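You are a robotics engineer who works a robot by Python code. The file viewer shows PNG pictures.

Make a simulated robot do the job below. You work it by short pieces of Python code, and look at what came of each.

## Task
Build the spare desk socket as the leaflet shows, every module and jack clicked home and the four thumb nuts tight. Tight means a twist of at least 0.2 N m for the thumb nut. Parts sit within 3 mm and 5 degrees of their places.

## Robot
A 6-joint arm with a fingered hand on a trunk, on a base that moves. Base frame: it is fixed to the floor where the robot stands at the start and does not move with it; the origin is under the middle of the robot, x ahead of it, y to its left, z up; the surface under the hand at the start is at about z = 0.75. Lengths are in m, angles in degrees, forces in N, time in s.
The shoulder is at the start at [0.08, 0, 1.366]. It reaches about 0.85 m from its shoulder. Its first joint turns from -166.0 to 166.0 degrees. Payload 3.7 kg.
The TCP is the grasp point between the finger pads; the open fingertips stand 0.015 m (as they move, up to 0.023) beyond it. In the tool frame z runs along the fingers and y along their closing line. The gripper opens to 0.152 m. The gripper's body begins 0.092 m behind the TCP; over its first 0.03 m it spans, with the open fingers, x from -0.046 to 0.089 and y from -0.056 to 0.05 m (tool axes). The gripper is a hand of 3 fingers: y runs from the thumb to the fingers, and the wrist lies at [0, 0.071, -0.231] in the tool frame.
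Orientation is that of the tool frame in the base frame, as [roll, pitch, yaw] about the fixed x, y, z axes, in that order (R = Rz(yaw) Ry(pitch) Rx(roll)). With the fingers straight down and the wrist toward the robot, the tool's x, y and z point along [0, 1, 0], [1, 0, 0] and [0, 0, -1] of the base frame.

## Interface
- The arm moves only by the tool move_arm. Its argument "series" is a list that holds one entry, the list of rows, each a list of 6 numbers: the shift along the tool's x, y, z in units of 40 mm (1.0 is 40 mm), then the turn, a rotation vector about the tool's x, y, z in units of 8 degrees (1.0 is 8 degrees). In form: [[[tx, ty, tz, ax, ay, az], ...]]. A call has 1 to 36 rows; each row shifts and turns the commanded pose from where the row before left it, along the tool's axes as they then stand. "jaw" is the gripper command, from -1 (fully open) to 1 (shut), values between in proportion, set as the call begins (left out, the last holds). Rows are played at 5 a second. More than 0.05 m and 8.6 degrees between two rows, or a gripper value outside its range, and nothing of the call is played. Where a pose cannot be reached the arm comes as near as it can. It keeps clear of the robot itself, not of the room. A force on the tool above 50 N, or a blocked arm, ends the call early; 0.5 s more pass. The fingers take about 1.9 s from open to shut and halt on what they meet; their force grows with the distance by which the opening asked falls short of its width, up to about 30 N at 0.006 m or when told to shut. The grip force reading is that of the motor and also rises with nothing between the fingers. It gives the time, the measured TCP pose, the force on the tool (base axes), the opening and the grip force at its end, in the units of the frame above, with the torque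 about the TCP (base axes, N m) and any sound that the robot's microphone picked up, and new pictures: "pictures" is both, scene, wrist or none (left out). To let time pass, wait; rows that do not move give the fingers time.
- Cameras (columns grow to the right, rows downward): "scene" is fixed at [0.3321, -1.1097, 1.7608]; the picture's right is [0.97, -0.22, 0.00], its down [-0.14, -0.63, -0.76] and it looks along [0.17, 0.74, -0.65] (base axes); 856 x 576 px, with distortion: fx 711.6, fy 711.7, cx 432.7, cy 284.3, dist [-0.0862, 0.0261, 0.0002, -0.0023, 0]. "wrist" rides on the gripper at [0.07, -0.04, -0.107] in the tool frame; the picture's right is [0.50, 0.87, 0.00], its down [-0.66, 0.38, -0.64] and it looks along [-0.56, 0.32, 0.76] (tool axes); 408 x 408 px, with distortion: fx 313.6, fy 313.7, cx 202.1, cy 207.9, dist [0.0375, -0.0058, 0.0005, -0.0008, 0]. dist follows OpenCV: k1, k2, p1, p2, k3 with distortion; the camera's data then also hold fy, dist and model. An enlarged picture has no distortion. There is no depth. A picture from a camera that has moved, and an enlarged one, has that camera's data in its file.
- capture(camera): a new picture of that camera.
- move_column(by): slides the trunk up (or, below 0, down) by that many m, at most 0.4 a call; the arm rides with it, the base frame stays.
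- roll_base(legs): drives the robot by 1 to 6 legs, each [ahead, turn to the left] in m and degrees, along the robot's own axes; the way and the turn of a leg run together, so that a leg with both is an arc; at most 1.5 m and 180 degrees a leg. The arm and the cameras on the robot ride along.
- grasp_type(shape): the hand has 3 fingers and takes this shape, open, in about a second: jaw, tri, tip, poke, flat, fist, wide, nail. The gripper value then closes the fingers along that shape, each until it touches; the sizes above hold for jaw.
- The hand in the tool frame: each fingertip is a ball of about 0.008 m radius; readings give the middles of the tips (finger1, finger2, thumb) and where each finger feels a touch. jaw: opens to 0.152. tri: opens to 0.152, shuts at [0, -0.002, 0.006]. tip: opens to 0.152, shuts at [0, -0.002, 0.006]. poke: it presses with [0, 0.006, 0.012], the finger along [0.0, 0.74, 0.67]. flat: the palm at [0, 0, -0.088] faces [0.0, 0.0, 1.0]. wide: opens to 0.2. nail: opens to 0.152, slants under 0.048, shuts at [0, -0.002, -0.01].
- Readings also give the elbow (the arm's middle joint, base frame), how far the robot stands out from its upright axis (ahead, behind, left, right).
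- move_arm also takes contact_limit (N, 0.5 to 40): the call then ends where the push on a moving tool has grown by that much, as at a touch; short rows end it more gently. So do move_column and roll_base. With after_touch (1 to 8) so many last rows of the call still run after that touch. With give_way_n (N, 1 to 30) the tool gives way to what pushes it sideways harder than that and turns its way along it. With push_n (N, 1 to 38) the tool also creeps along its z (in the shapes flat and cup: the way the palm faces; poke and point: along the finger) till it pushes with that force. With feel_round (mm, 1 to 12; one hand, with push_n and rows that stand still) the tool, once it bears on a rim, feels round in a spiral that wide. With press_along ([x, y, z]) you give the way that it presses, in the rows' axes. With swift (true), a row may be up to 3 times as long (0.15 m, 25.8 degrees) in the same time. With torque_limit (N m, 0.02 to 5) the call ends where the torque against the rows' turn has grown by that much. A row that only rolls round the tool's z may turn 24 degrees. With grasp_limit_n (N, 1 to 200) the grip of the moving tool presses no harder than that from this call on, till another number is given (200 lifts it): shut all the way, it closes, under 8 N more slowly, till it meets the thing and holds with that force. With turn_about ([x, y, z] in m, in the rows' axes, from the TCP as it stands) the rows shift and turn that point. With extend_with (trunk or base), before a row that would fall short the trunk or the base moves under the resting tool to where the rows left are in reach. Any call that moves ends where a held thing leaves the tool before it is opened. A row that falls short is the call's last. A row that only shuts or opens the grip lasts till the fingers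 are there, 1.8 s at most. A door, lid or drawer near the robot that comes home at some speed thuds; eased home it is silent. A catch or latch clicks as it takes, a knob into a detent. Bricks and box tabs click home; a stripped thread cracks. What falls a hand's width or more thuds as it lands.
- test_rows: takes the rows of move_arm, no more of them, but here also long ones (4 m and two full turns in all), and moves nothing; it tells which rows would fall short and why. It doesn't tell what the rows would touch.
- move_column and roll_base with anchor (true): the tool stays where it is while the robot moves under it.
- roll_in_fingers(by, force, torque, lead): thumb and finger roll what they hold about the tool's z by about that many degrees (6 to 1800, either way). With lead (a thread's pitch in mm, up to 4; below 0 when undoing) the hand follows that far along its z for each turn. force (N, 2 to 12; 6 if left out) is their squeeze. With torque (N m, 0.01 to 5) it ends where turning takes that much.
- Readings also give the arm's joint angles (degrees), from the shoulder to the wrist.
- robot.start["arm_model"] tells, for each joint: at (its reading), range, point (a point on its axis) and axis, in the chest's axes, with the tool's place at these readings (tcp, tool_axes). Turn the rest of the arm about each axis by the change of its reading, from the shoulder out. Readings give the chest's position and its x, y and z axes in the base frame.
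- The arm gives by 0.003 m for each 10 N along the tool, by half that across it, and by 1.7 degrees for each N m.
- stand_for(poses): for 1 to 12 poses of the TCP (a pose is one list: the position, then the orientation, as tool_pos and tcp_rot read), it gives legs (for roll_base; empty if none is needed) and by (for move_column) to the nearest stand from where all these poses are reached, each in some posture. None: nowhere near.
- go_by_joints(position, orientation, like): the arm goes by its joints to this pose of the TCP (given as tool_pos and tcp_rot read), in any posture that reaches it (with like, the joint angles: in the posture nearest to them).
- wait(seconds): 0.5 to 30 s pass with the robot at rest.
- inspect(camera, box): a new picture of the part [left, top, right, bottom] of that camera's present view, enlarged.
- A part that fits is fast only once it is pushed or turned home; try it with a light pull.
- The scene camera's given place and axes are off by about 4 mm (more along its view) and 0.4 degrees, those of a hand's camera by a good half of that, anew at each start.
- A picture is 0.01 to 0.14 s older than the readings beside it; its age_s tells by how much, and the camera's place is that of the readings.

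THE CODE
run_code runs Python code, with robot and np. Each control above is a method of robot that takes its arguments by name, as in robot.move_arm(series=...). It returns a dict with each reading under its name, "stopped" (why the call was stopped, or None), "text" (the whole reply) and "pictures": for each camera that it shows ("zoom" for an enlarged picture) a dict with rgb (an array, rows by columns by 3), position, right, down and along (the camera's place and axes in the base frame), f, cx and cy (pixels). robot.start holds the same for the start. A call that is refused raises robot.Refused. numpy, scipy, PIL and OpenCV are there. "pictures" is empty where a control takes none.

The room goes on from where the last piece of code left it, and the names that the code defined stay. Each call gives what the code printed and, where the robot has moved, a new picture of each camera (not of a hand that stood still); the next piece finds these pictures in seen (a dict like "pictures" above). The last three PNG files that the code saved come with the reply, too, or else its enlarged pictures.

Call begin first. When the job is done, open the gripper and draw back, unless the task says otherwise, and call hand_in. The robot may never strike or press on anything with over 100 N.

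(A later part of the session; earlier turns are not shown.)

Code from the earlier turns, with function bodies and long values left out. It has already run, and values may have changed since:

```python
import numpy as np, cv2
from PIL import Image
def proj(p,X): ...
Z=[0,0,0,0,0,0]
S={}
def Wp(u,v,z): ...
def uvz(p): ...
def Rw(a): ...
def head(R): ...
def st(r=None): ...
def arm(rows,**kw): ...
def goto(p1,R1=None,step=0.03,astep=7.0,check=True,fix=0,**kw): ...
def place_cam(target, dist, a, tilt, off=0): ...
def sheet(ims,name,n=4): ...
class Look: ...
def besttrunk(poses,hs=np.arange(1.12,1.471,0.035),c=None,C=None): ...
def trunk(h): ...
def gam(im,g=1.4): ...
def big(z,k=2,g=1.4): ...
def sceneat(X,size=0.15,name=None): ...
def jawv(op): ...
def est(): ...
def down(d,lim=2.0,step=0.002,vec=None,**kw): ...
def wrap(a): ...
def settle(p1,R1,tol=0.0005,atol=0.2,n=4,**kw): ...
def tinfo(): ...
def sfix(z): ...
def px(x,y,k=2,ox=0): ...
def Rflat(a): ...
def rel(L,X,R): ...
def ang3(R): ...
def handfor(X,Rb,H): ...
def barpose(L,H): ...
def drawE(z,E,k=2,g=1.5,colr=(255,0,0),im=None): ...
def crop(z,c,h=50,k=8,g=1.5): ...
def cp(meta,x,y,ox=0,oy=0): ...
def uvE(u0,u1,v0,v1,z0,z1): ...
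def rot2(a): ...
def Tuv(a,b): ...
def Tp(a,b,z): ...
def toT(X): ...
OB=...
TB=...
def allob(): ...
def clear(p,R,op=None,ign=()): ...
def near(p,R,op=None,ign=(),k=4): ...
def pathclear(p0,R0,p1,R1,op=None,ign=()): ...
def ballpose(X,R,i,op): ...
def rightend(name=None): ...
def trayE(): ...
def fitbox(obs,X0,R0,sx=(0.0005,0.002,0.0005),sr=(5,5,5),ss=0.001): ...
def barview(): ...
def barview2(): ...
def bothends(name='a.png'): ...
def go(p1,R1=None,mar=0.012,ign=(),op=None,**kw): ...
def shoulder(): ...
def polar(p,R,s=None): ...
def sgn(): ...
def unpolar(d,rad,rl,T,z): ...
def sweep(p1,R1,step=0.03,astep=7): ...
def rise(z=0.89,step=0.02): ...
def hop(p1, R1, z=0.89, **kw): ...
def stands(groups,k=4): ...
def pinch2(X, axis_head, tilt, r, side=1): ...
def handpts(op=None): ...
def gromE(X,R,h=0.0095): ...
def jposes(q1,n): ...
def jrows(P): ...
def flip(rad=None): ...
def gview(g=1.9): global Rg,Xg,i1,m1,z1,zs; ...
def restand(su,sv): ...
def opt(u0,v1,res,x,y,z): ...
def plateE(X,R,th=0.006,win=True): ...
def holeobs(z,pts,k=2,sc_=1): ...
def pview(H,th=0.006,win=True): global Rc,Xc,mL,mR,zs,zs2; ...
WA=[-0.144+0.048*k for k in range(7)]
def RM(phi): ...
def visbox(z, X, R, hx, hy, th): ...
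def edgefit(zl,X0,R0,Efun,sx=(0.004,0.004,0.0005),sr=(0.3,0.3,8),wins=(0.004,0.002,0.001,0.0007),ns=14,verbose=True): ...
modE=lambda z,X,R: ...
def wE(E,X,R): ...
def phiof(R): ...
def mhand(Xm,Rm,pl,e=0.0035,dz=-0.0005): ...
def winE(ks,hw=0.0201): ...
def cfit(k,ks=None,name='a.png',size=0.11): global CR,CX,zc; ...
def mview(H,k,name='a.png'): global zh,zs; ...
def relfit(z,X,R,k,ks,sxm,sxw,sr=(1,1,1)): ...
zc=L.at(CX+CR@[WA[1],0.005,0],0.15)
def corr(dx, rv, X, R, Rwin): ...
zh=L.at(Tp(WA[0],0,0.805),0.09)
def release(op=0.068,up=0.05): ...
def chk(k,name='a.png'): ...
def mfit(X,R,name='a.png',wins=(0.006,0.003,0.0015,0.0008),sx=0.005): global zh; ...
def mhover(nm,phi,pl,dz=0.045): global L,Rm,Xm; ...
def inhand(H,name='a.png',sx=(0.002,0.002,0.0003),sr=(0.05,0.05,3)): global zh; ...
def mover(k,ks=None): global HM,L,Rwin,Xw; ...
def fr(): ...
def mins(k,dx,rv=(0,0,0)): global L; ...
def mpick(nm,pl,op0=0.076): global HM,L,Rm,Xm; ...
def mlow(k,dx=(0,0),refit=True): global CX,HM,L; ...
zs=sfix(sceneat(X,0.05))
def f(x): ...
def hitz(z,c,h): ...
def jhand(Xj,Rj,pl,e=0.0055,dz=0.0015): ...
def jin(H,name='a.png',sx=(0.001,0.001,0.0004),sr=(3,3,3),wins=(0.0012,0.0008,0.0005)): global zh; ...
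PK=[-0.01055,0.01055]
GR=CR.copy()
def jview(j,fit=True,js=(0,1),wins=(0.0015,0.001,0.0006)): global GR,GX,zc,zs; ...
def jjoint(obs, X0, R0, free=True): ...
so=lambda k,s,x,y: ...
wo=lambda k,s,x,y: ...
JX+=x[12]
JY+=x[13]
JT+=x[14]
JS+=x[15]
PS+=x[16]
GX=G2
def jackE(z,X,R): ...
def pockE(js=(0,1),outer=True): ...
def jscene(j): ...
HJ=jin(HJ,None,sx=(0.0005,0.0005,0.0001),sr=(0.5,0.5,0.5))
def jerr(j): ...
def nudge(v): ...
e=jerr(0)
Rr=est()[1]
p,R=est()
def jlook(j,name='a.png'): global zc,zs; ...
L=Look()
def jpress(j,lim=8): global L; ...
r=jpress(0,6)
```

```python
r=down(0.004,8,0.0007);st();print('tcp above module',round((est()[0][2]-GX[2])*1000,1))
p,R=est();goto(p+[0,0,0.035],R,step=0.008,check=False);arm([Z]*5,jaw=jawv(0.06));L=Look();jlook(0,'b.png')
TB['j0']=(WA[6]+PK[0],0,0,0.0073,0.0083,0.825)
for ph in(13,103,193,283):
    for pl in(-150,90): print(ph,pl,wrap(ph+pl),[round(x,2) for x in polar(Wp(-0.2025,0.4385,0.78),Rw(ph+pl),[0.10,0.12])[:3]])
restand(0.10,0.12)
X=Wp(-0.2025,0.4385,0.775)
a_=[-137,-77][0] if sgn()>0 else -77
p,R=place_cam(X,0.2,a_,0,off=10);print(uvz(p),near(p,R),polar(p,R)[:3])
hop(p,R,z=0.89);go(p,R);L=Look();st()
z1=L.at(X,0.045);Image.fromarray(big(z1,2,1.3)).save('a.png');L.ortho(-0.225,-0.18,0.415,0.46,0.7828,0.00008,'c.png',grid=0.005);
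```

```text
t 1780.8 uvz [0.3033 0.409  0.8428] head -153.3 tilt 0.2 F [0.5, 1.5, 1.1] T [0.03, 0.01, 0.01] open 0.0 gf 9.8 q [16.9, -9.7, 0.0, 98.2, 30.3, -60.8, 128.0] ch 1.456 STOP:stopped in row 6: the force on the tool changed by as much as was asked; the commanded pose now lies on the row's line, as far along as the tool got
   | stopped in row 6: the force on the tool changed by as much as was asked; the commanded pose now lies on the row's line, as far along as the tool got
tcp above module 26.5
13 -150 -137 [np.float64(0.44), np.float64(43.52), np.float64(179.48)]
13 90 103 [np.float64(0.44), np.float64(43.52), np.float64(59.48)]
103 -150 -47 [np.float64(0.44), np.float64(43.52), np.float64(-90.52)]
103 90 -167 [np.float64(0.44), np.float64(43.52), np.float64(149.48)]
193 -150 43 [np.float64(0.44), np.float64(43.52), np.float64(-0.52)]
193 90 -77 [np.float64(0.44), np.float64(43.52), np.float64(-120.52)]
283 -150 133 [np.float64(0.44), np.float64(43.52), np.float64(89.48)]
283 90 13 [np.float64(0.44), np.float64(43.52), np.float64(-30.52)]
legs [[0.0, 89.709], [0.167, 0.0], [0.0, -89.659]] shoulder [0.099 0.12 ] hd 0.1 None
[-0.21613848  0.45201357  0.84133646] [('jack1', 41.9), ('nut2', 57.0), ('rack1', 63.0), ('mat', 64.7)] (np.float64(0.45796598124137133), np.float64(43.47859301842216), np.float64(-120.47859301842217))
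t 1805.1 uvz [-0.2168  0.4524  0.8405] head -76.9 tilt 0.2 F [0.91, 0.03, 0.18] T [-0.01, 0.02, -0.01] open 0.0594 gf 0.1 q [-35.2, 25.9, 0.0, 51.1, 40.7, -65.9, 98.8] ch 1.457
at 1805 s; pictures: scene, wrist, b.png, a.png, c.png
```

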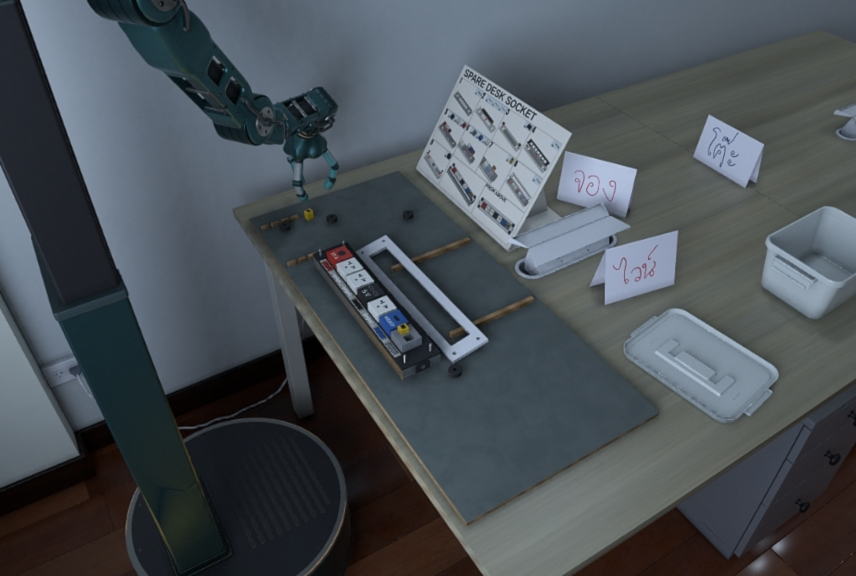

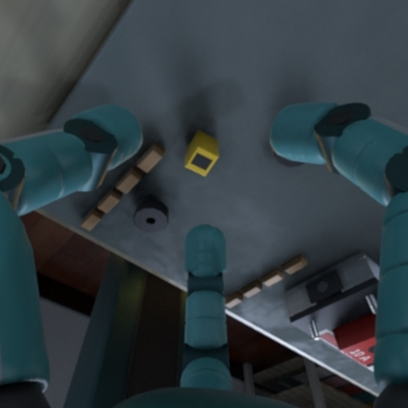

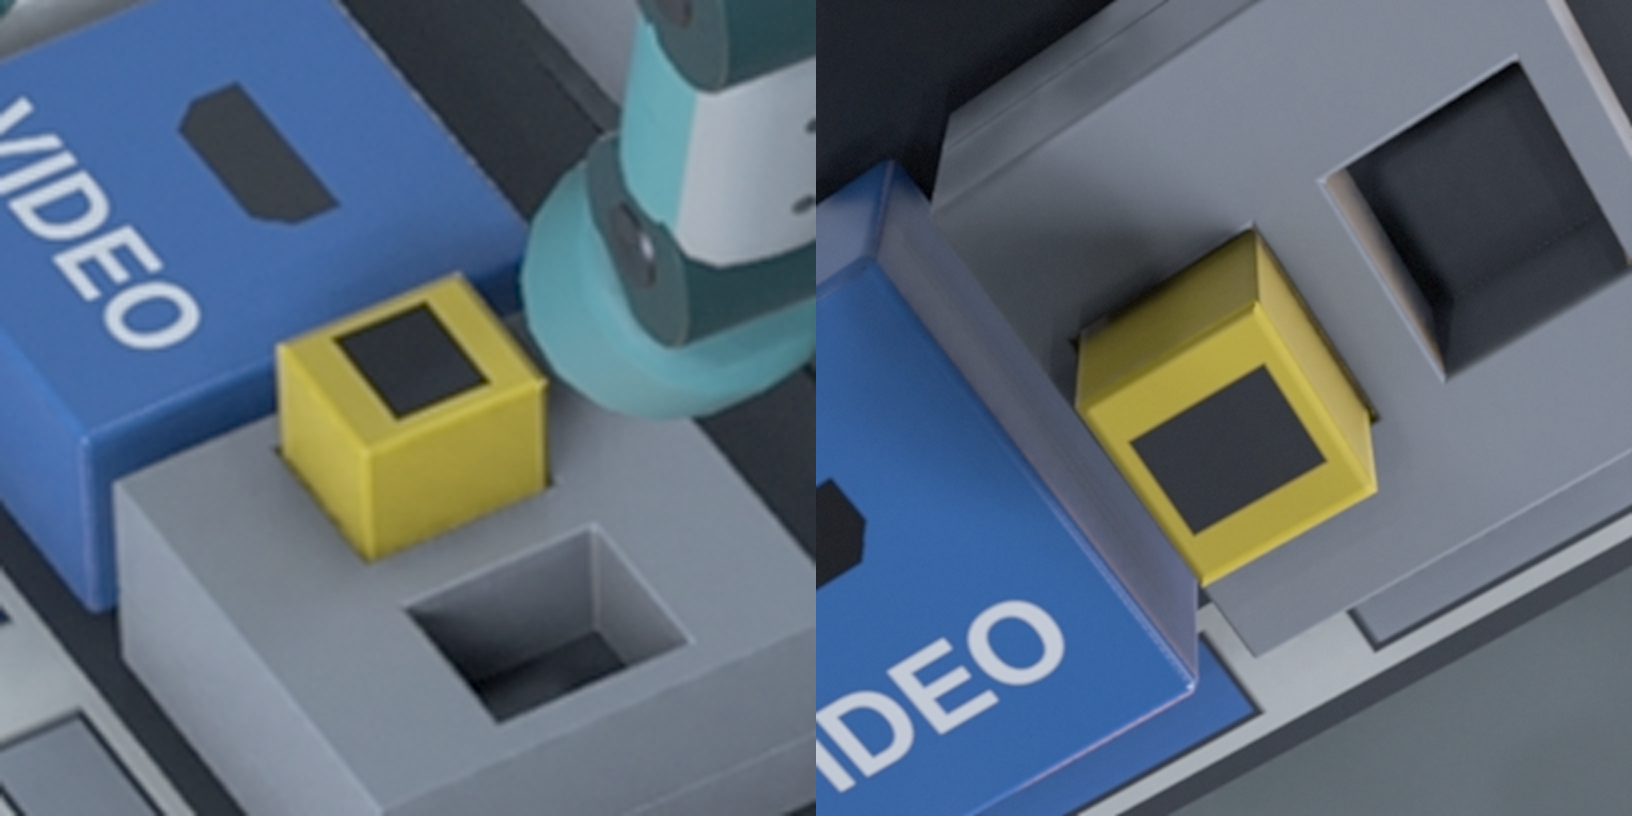

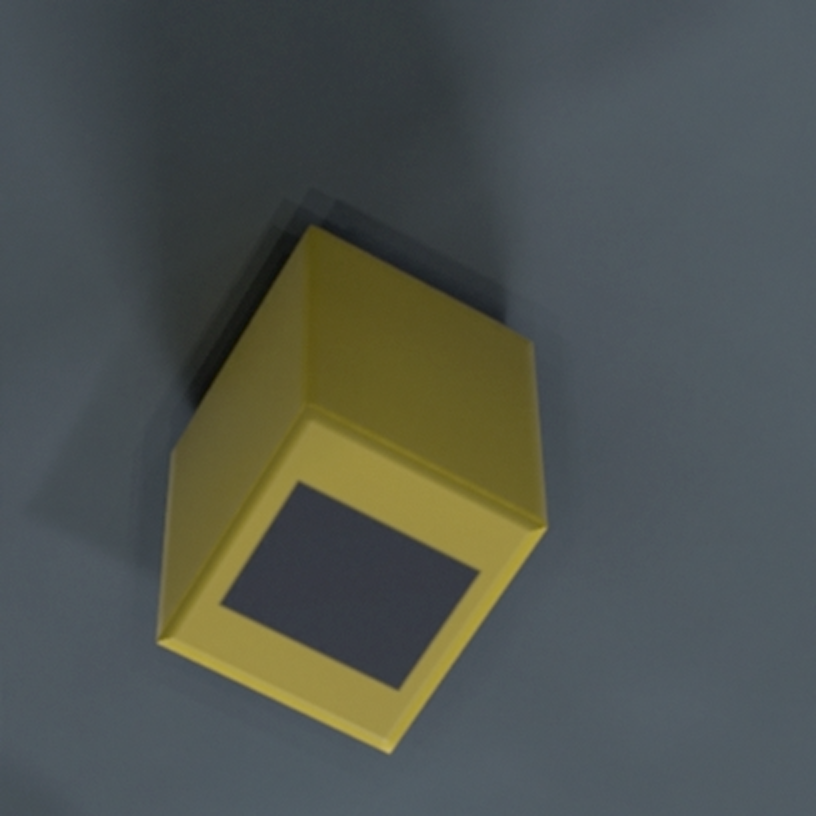

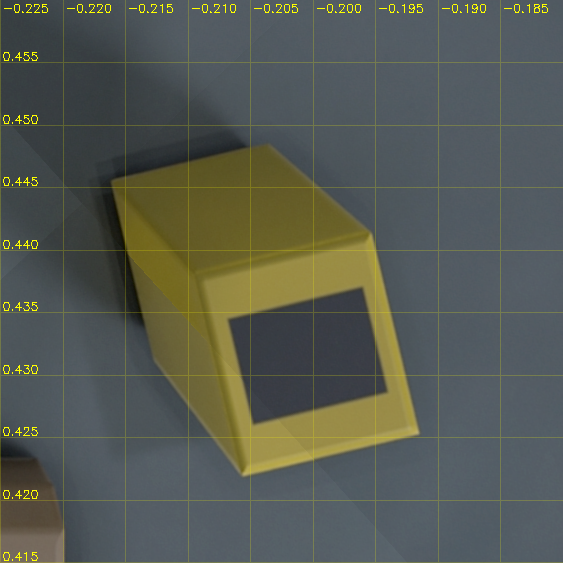

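```python
OB['rack1']=(-0.22,0.367,0,0.005,0.05,0.77)
Xj,Rj=edgefit([z1],Wp(-0.2005,0.4315,0.7828),RM(193.3),jackE,sx=(0.002,0.002,0.0001),sr=(0.05,0.05,3),wins=(0.0012,0.0008,0.0005),ns=24);print(uvz(Xj),phiof(Rj))
OB['jack1']=(*uvz(Xj)[:2],13.3,JX,JY,0.783)
p,R=jhand(Xj,Rj,90,dz=0.0005);arm([Z]*4,jaw=jawv(0.040));print(near(p,R,0.040),besttrunk([(p,R),(p+[0,0,0.03],R)]))
trunk(1.42)
go(p+[0,0,0.025],R,mar=0.005);L=settle(p+[0,0,0.025],R,n=3);st()
z2=L.at(Xj-[0,0,0.008],0.04)
Xa,Ra=edgefit([z2],Xj,Rj,jackE,sx=(0.002,0.002,0.003),sr=(0.05,0.05,3),wins=(0.002,0.0012,0.0008,0.0005),ns=24);print(uvz(Xa),phiof(Ra))
Xj,Rj=edgefit([z2],Xj,Rj,jackE,sx=(0.002,0.002,0.0001),sr=(0.05,0.05,3),wins=(0.002,0.0012,0.0008,0.0005),ns=24);print(uvz(Xj),phiof(Rj))
Image.fromarray(drawE(z2,wE(jackE(z2,Xj,Rj),Xj,Rj),2,1.2)).save('a.png')
```

```text
edgefit n 100 inl 74 shift mm [-0.2  0.   0. ] rot [ 0.  -0.   0.5]
[-0.20031776  0.4315185   0.78282747] -166.19609878356152
[('rack1', 3.3), ('jack1', 7.1), ('mat', 7.5), ('nut2', 14.9)] (np.float64(1.3999999999999995), [-1.0, 2.0, 7.0, 12.0, 17.0, 23.0, 28.0, 34.0, 41.0, 30.0, -1.0])
settle 2 err uvz mm [-0.1 -0.1 -1. ] rot [ 0.08  0.06 -0.26]
t 1811.1 uvz [-0.2068  0.43    0.8091] head -76.1 tilt 0.0 F [-0.33, -0.17, -0.17] T [0.0, -0.03, 0.05] open 0.0399 gf 0.0 q [-35.8, 20.2, 0.0, 61.0, 39.6, -69.4, 101.4] ch 1.423 
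edgefit n 104 inl 100 shift mm [ 1.1 -3.1  4.6] rot [-0.  0.  0.]
[-0.20211703  0.4342765   0.78741932] -166.1773273821536
edgefit n 95 inl 71 shift mm [-0.3 -0.9  0. ] rot [ 0.   0.  -0.7]
[-0.20026439  0.43241657  0.78285755] -166.8751555302061
at 1811 s; pictures: scene, wrist, a.png
```

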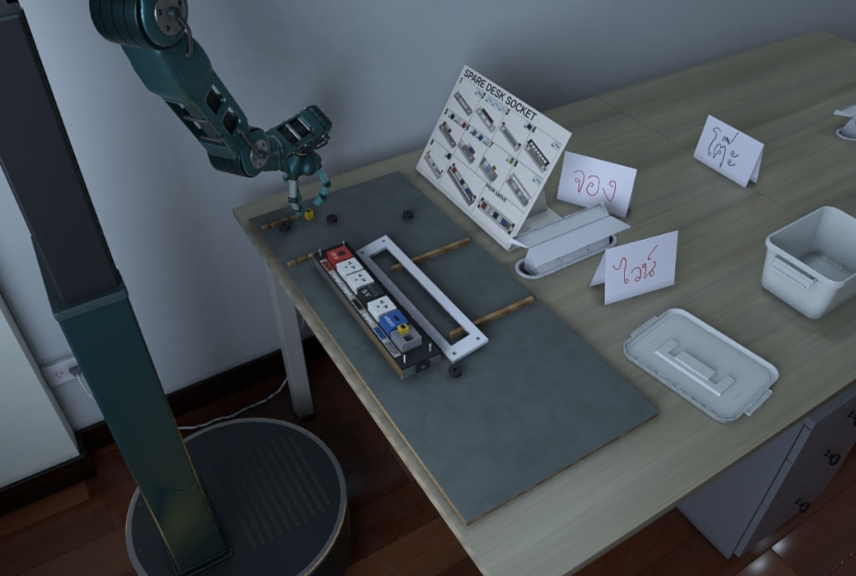

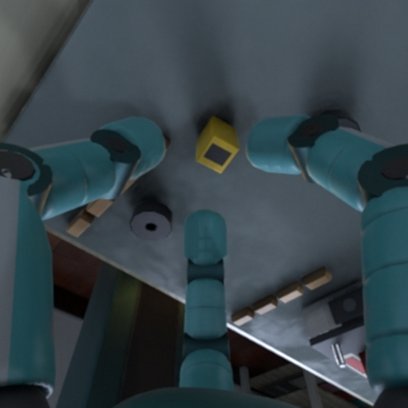

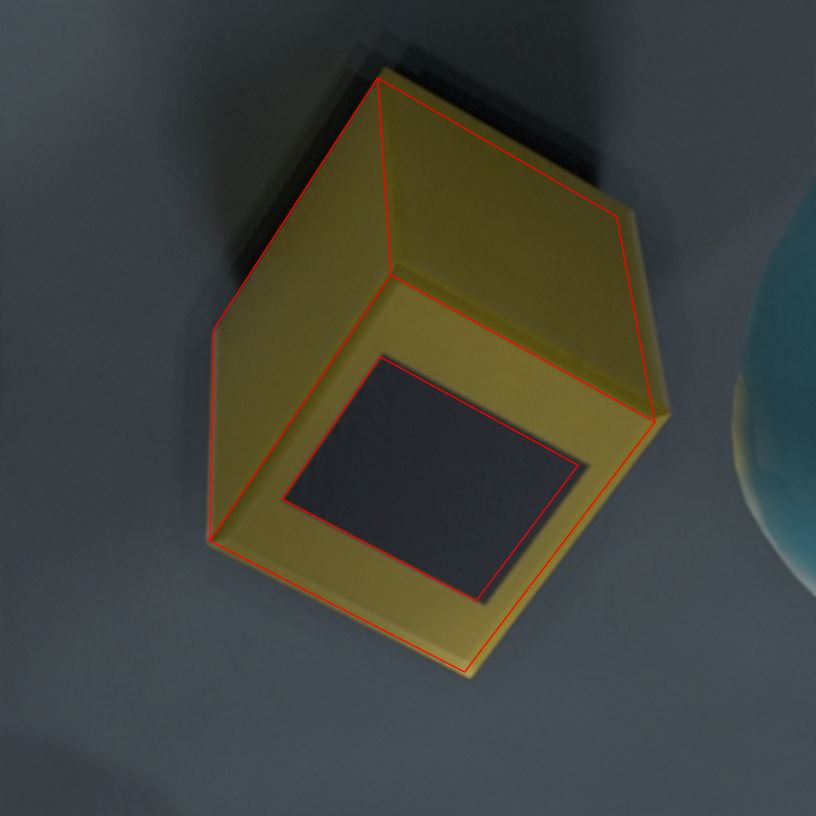

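```python
d=z2['position']-Xa;Xj=Xa+d*(0.785-Xa[2])/d[2];Rj=Ra;print(uvz(Xj))
p,R=jhand(Xj,Rj,90,dz=-0.0015);print(near(p,R,0.040))
L=settle(p+[0,0,0.022],R,n=3)
r=goto(p,R,step=0.005,contact_limit=2,check=False);assert not r['stopped'];L=settle(p,R,tol=0.0004,n=4,contact_limit=3)
ims=[]
for op in(0.029,0.0255,0.022,0.0185):
    arm([Z]*3,jaw=jawv(op),grasp_limit_n=7);print(op,fr());L=Look(False);ims.append(gam(L.at(Xj-[0,0,0.005],0.05)['rgb'],1.3))
sheet(ims,'b.png',4)
arm([Z]*4,jaw=jawv(0.012),grasp_limit_n=8);print(fr());L=Look()
HJ=jin(rel(L,Xj,Rj),'a.png',sx=(0.002,0.002,0.002),wins=(0.002,0.0012,0.0008,0.0005))
```

```text
[-0.20102801  0.43336235  0.785     ]
[('rack1', 4.8), ('jack1', 5.1), ('mat', 7.7), ('nut2', 14.7)]
settle 2 err uvz mm [-0.2 -0.  -0.3] rot [0.12 0.04 0.25]
settle 3 err uvz mm [ 0.5  1.3 -0.5] rot [ 0.26 -0.26 -0.  ]
0.029 ([22.8, 22.2, 23.2], [False, False, False], 0.1)
0.0255 ([22.0, 22.1, 21.1], [False, False, False], 0.1)
0.022 ([20.2, 19.5, 19.5], [False, False, False], 0.1)
0.0185 ([17.1, 18.8, 18.4], [True, True, False], 0.0)
([16.2, 17.2, 9.8], [True, True, True], 8.3)
edgefit n 60 inl 46 shift mm [-0.7 -0.5 -1.8] rot [-1.2  5.9 -1.4]
jack [-0.3695  0.0239  0.7832] [  -1.28    5.9  -167.65]
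at 1826 s; pictures: scene, wrist, b.png, a.png
```

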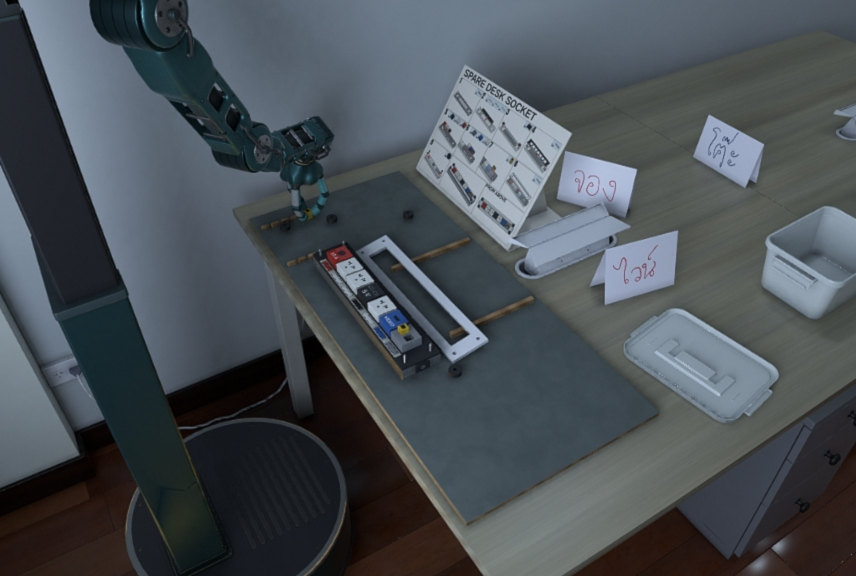

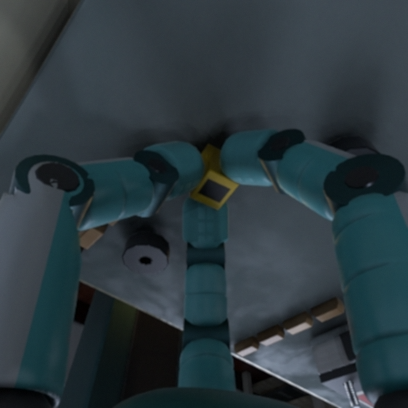

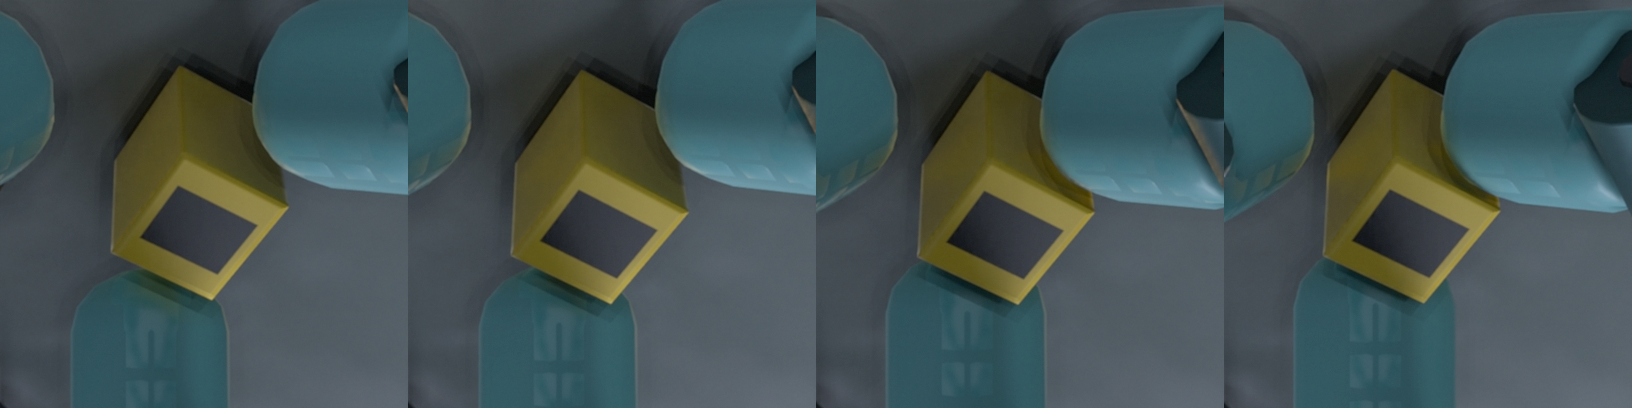

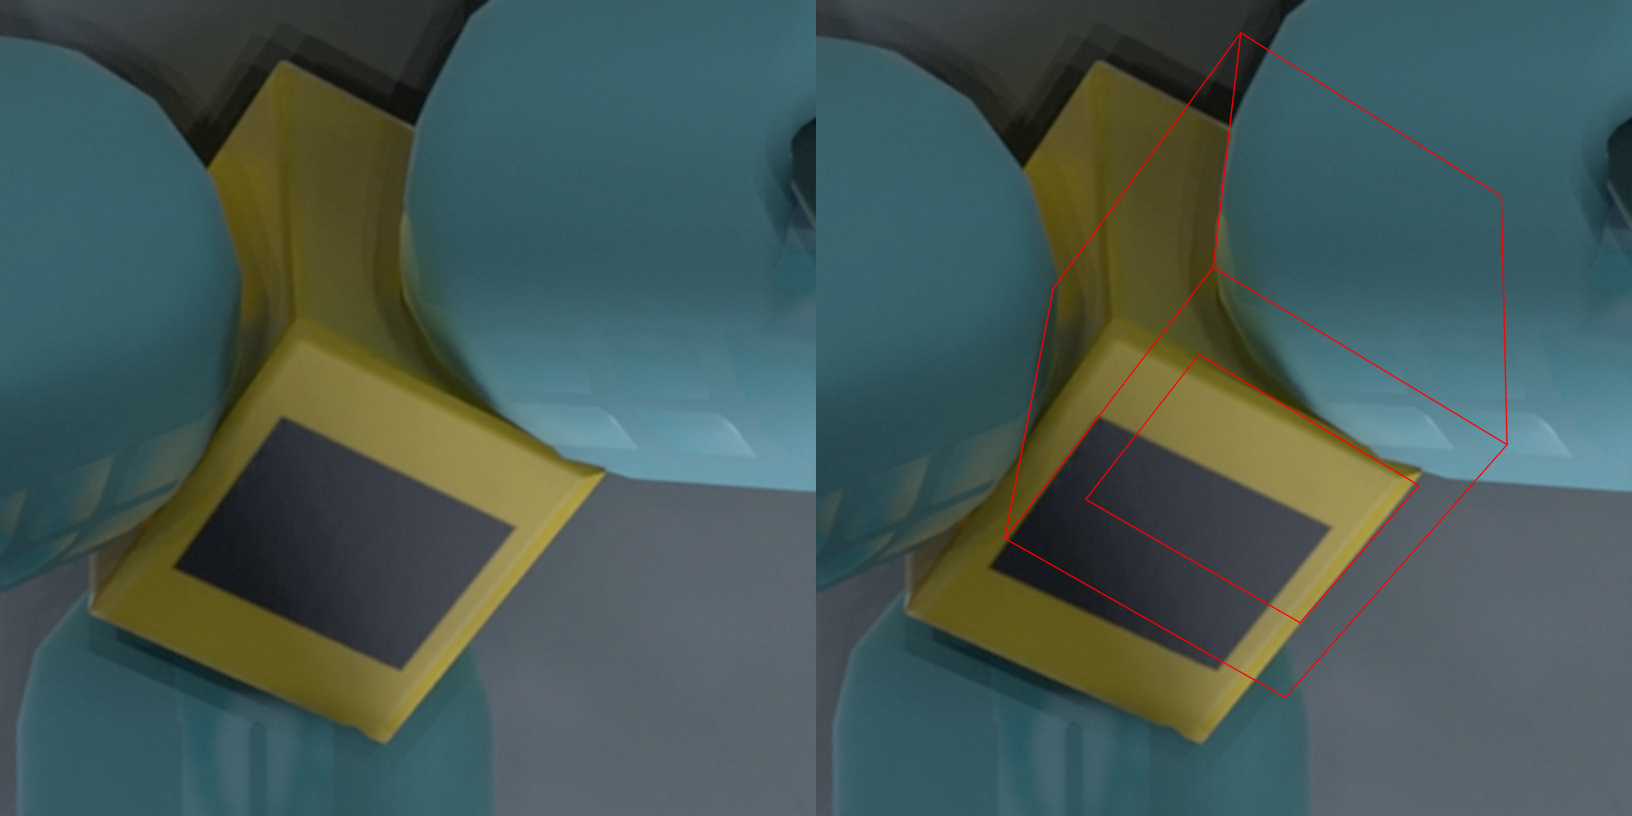

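```python
rx,ry=0.00555*JS,0.0044*JS
obs=[(zh,(JX,-JY,0),px(300,322),0),(zh,(-JX,-JY,0),px(605,471),0),(zh,(-JX,JY,0),px(386,743),0),(zh,(JX,JY,0),px(91,611),0),(zh,(JX,-JY,-JT),px(284,61),0),
(zh,(rx,-ry,0),px(282,417),0),(zh,(-rx,-ry,0),px(516,527),0),(zh,(-rx,ry,0),px(402,670),0),(zh,(rx,ry,0),px(174,567),0)]
X,R=fitbox(obs,Xj,Rj,sx=(0.004,0.004,0.002),sr=(5,5,5));print(uvz(X),ang3(R));HJ=rel(L,X,R);del OB['jack1']
p,R=est();go(p+[0,0,0.02],R,step=0.005,mar=0.003);go(p+[0,0,0.10],R,step=0.02,mar=0.003)
L=Look();st();print(fr());HJ=jin(HJ,'c.png',sr=(1.5,1.5,1.5),sx=(0.001,0.001,0.001))
p,R=handfor(GX+GR@[PK[1],0,JT+0.02],GR,HJ);print(polar(p,R)[:3],near(p,R))
hop(p,R,z=0.90);go(p,R);L=Look();st();print(fr());HJ=jin(HJ,None,sr=(1,1,1));m1=jview(1,js=(1,),wins=(0.003,0.0015,0.001,0.0006))
```

```text
res [-0.5  0.4 -0.3  0.9  0.3 -0.   0.4 -0.2 -0.3  0.2  0.4 -0.6 -0.1 -0.3
 -0.2 -0.2  0.2 -0.3  0.   0.   0.   0.7  0.3  1.1  0.1 -0.1 -0.1]
[-0.2033578   0.43148914  0.78711157] [   0.5    -0.62 -166.61]
t 1829.1 uvz [-0.2077  0.4319  0.8833] head -76.2 tilt 0.4 F [0.06, 0.16, 0.14] T [-0.02, -0.02, -0.04] open 0.0165 gf 7.9 q [-35.6, 18.6, 0.0, 80.2, 37.2, -83.1, 112.7] ch 1.421 
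   | touch: [[0.0082, 0.0083, 0.0051], [-0.0086, 0.0087, 0.0064], [0.0004, -0.0028, 0.0037]]
([16.2, 15.9, 10.7], [True, True, True], 7.9)
edgefit n 101 inl 93 shift mm [ 0.4 -0.1  0.4] rot [-0.8  1.   0.8]
jack [-0.3736  0.0228  0.8867] [  -0.28    0.47 -165.84]
(np.float64(0.36684234516069236), np.float64(-38.50570608288829), np.float64(127.85112285099729)) [('j0', 15.3), ('m6', 23.8), ('m5', 37.5), ('studRn', 37.9)]
t 1847.2 uvz [0.3278 0.4076 0.8528] head 89.3 tilt 0.9 F [-0.33, -0.21, -0.36] T [-0.03, -0.01, -0.02] open 0.0176 gf 7.9 q [28.3, 5.0, 0.0, 84.2, -37.6, -71.6, -110.9] ch 1.459 
   | touch: [[0.0084, 0.007, 0.0054], [-0.0082, 0.0081, 0.0059], [0.0003, -0.0019, 0.0029]]
([16.3, 16.5, 10.8], [True, True, True], 7.9)
edgefit n 105 inl 95 shift mm [-0.4 -0.1  0. ] rot [-0.4 -0.8  0.6]
jack [ 1.552e-01 -8.000e-04  8.565e-01] [-0.58 -0.86  0.33]
edgefit n 79 inl 62 shift mm [ 0.6  0.4 -0. ] rot [-0.  -0.   0.1]
grey [ 1.450e-01 -6.000e-04  8.156e-01] -0.19
jack bottom vs pocket mm [ 0.  -0.4 20.2] rot [-0.6 -0.9  0.5]
at 1847 s; pictures: scene, wrist, c.png, b.png, a.png
```

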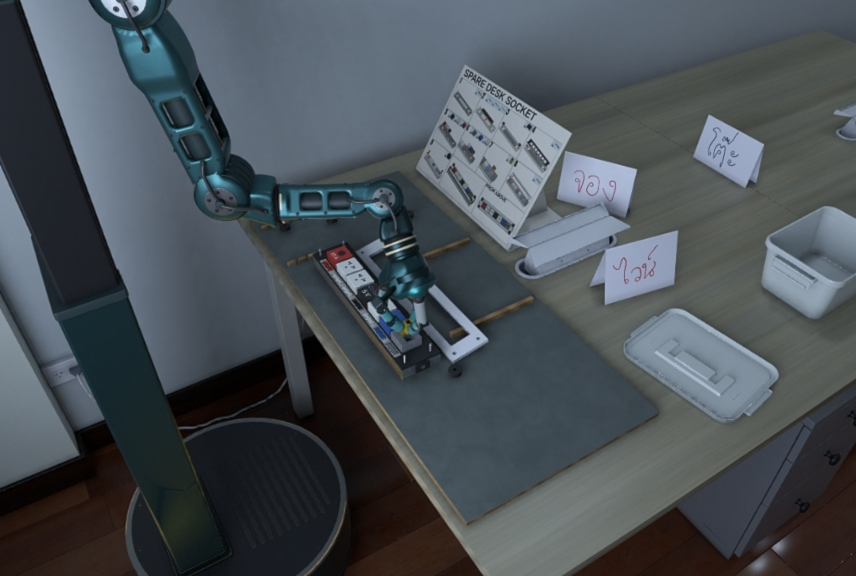

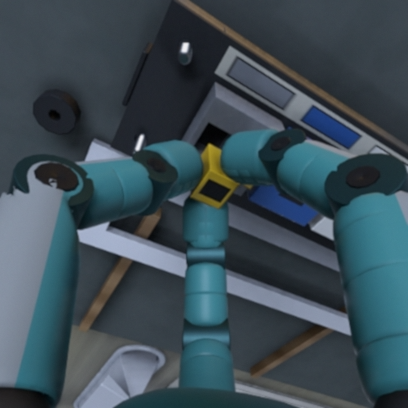

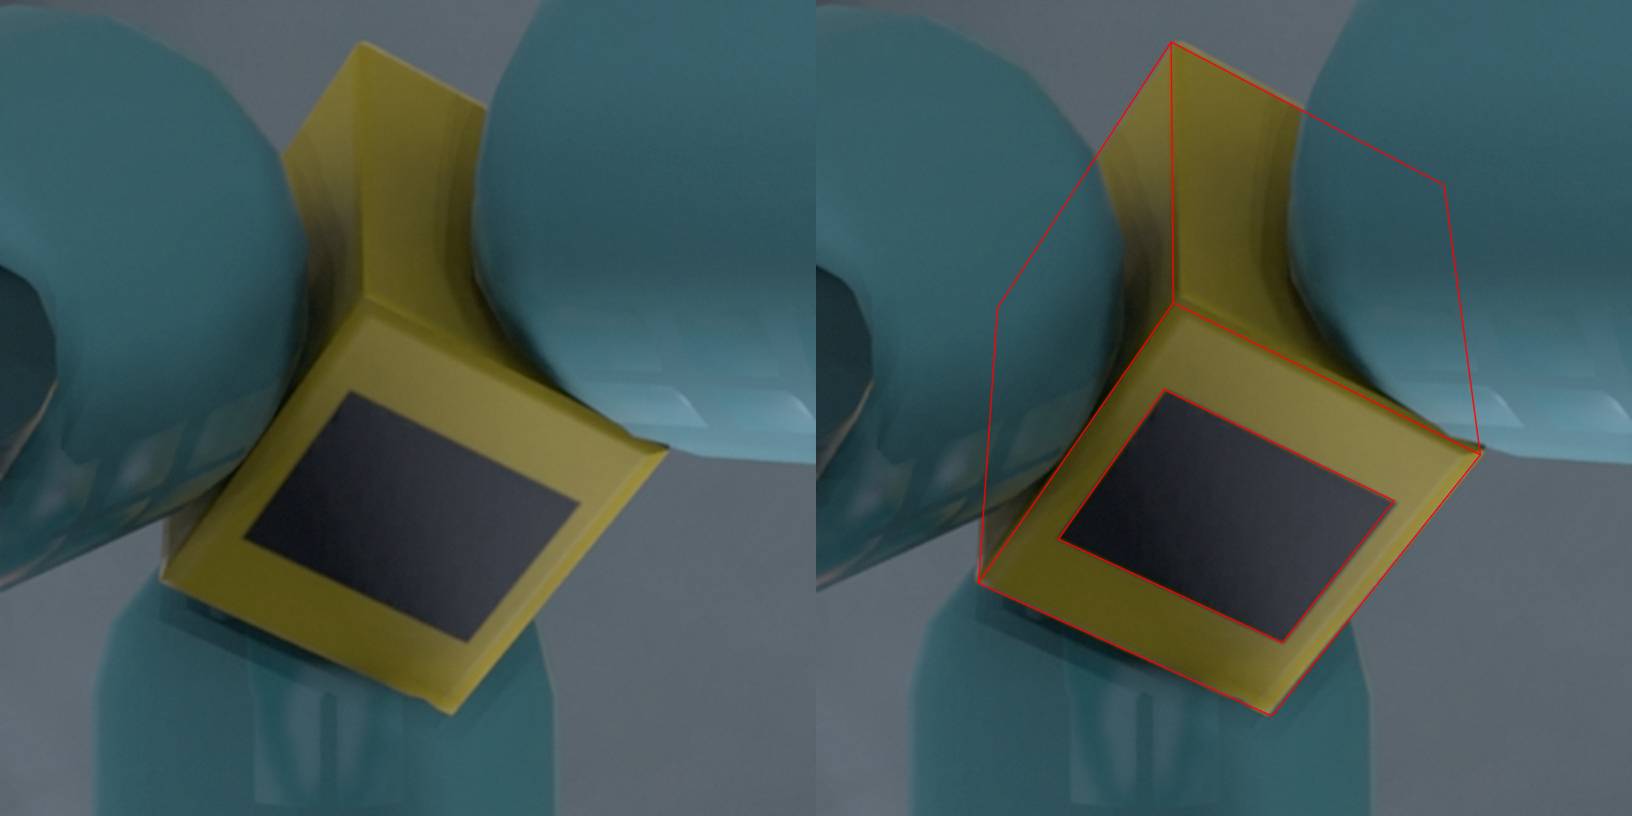

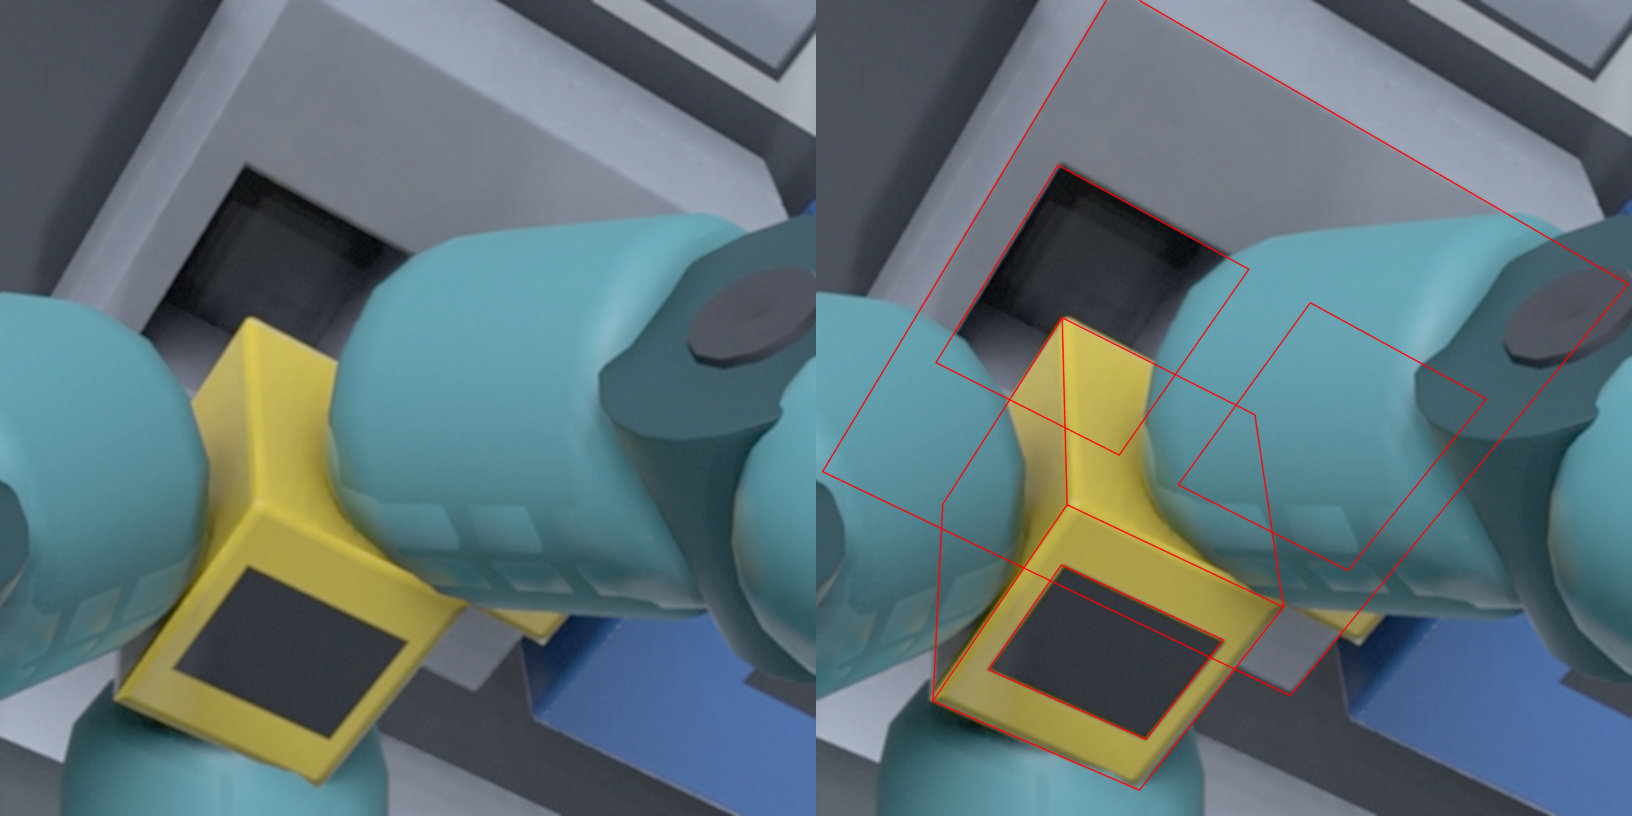

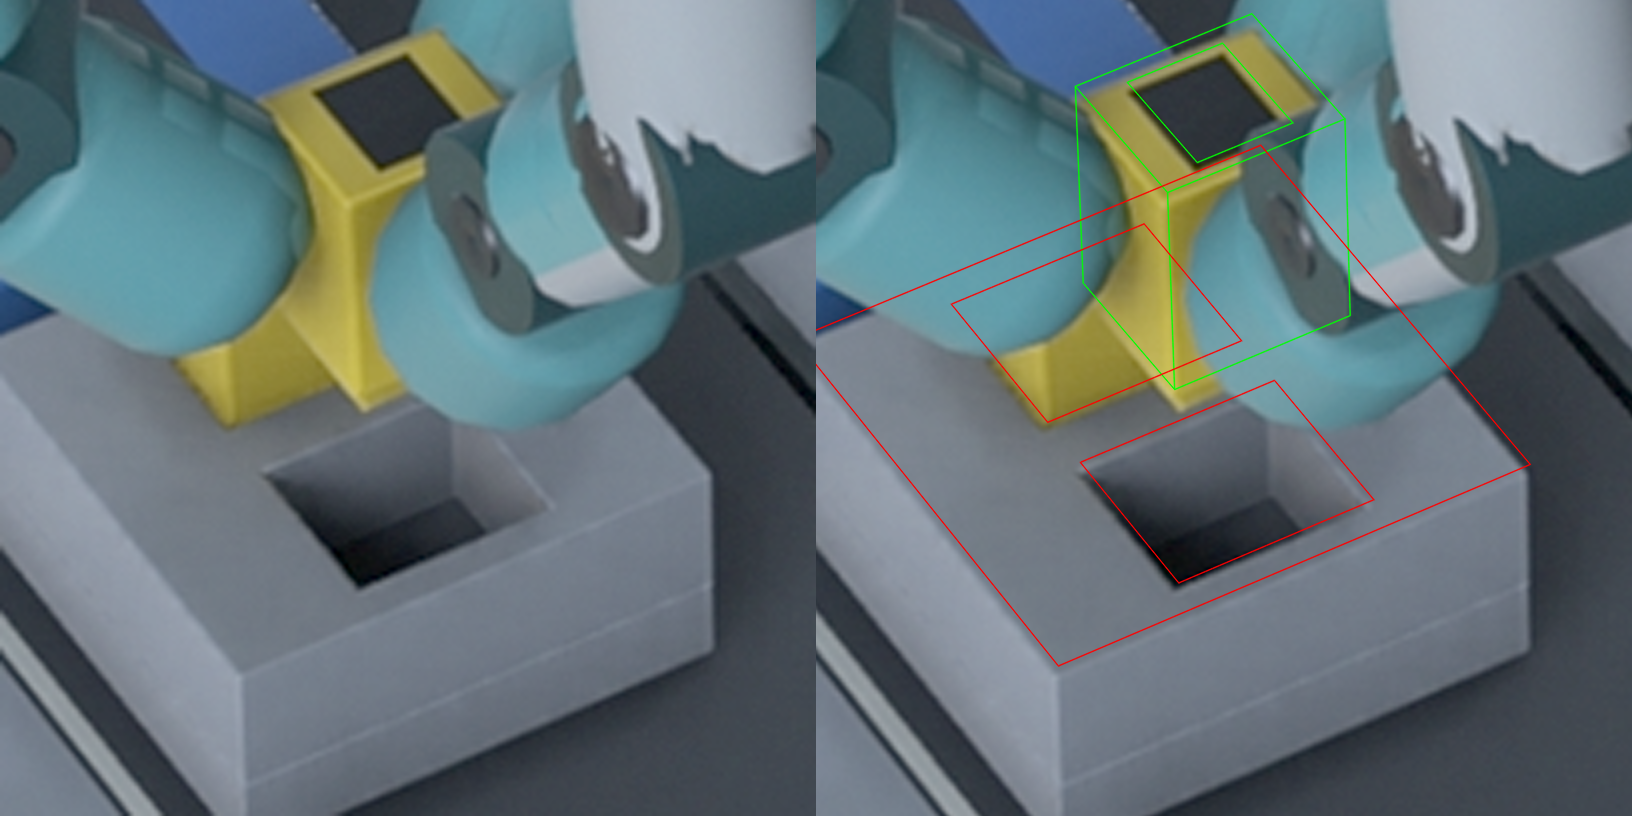

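```python
SOFF=Wp(0.0003,-0.0002,-0.0009)
p,R=handfor(GX+GR@[PK[1]*PS,0,JT+0.0045],GR,HJ);print(near(p,R))
r=goto(p,R,step=0.004,check=False,contact_limit=2);assert not r['stopped'];L=settle(p,R,tol=0.0003,n=4,contact_limit=2);st()
for it in range(4):
    m1=jview(1,js=(1,));jscene(1);e=jerr(1)
    if np.hypot(*e[:2])<0.00055:break
    nudge(-GR@[e[0],e[1],0]*0.7);L=Look()
print(np.round(jerr(1)*1000,1))
```

```text
[('j0', 4.3), ('m6', 8.9), ('studRn', 27.6), ('carrier', 27.9)]
settle 3 err uvz mm [1.3 1.1 0.7] rot [0.09 0.03 0.02]
t 1853.2 uvz [0.3272 0.4071 0.8371] head 88.9 tilt 0.8 F [0.03, 0.13, -0.08] T [0.0, -0.03, 0.01] open 0.0176 gf 7.6 q [28.9, 5.4, 0.0, 80.3, -37.4, -68.8, -108.6] ch 1.459 
   | touch: [[0.0079, 0.0081, 0.0046], [-0.0076, 0.0086, 0.0051], [0.0002, -0.0029, 0.0032]]
edgefit n 66 inl 51 shift mm [ 0.1 -0.  -0. ] rot [-0.  -0.   0.2]
grey [ 1.451e-01 -6.000e-04  8.156e-01] 0.01
jack bottom vs pocket mm [-1.4 -1.1  3.8] rot [-0.1 -0.  -0.2]
edgefit n 145 inl 86 shift mm [ 0.4 -0.1 -0. ] rot [-0. -0.  0.]
edgefit n 109 inl 90 shift mm [-0.4  0.3  0. ] rot [ 0.1 -0.7  0.2]
scene: bottom vs pocket [-1.5 -0.8  3.8] [-0.04 -0.77 -0.01]
edgefit n 72 inl 57 shift mm [ 0.   1.2 -0. ] rot [-0.   0.   0.1]
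grey [1.451e-01 6.000e-04 8.156e-01] 0.06
jack bottom vs pocket mm [-0.5 -0.6  4.8] rot [-0.  -0.  -0.3]
edgefit n 145 inl 90 shift mm [-0.5 -1.5  0. ] rot [-0.   0.   0.1]
edgefit n 112 inl 92 shift mm [ 1.1  0.2 -0. ] rot [ 0.  -1.1  0.6]
scene: bottom vs pocket [ 1.1 -0.4  4.8] [-0.02 -1.11  0.4 ]
edgefit n 71 inl 59 shift mm [-0.  0. -0.] rot [-0.   0.   0.1]
grey [1.450e-01 6.000e-04 8.156e-01] 0.19
jack bottom vs pocket mm [-0.5 -0.6  4.8] rot [-0.  -0.  -0.4]
edgefit n 144 inl 82 shift mm [-0.1 -1.5 -0. ] rot [-0. -0.  0.]
edgefit n 111 inl 85 shift mm [ 0.9  0.  -0. ] rot [-0.2 -1.2  0.4]
scene: bottom vs pocket [ 0.9 -0.7  4.8] [-0.25 -1.25  0.23]
edgefit n 71 inl 54 shift mm [-0.1  0.   0. ] rot [ 0.   0.  -0.1]
grey [1.450e-01 7.000e-04 8.156e-01] 0.08
jack bottom vs pocket mm [-0.   0.3  4.4] rot [ 0.  -0.1 -0.3]
edgefit n 141 inl 107 shift mm [-0.4 -1.5 -0. ] rot [-0.  -0.   0.2]
edgefit n 113 inl 89 shift mm [ 1.   0.2 -0. ] rot [-0.2 -1.1  0.4]
scene: bottom vs pocket [1.5 0.4 4.4] [-0.16 -1.18  0.22]
[0.1 0.3 4.4]
at 1857 s; pictures: scene, wrist, b.png, a.png
```

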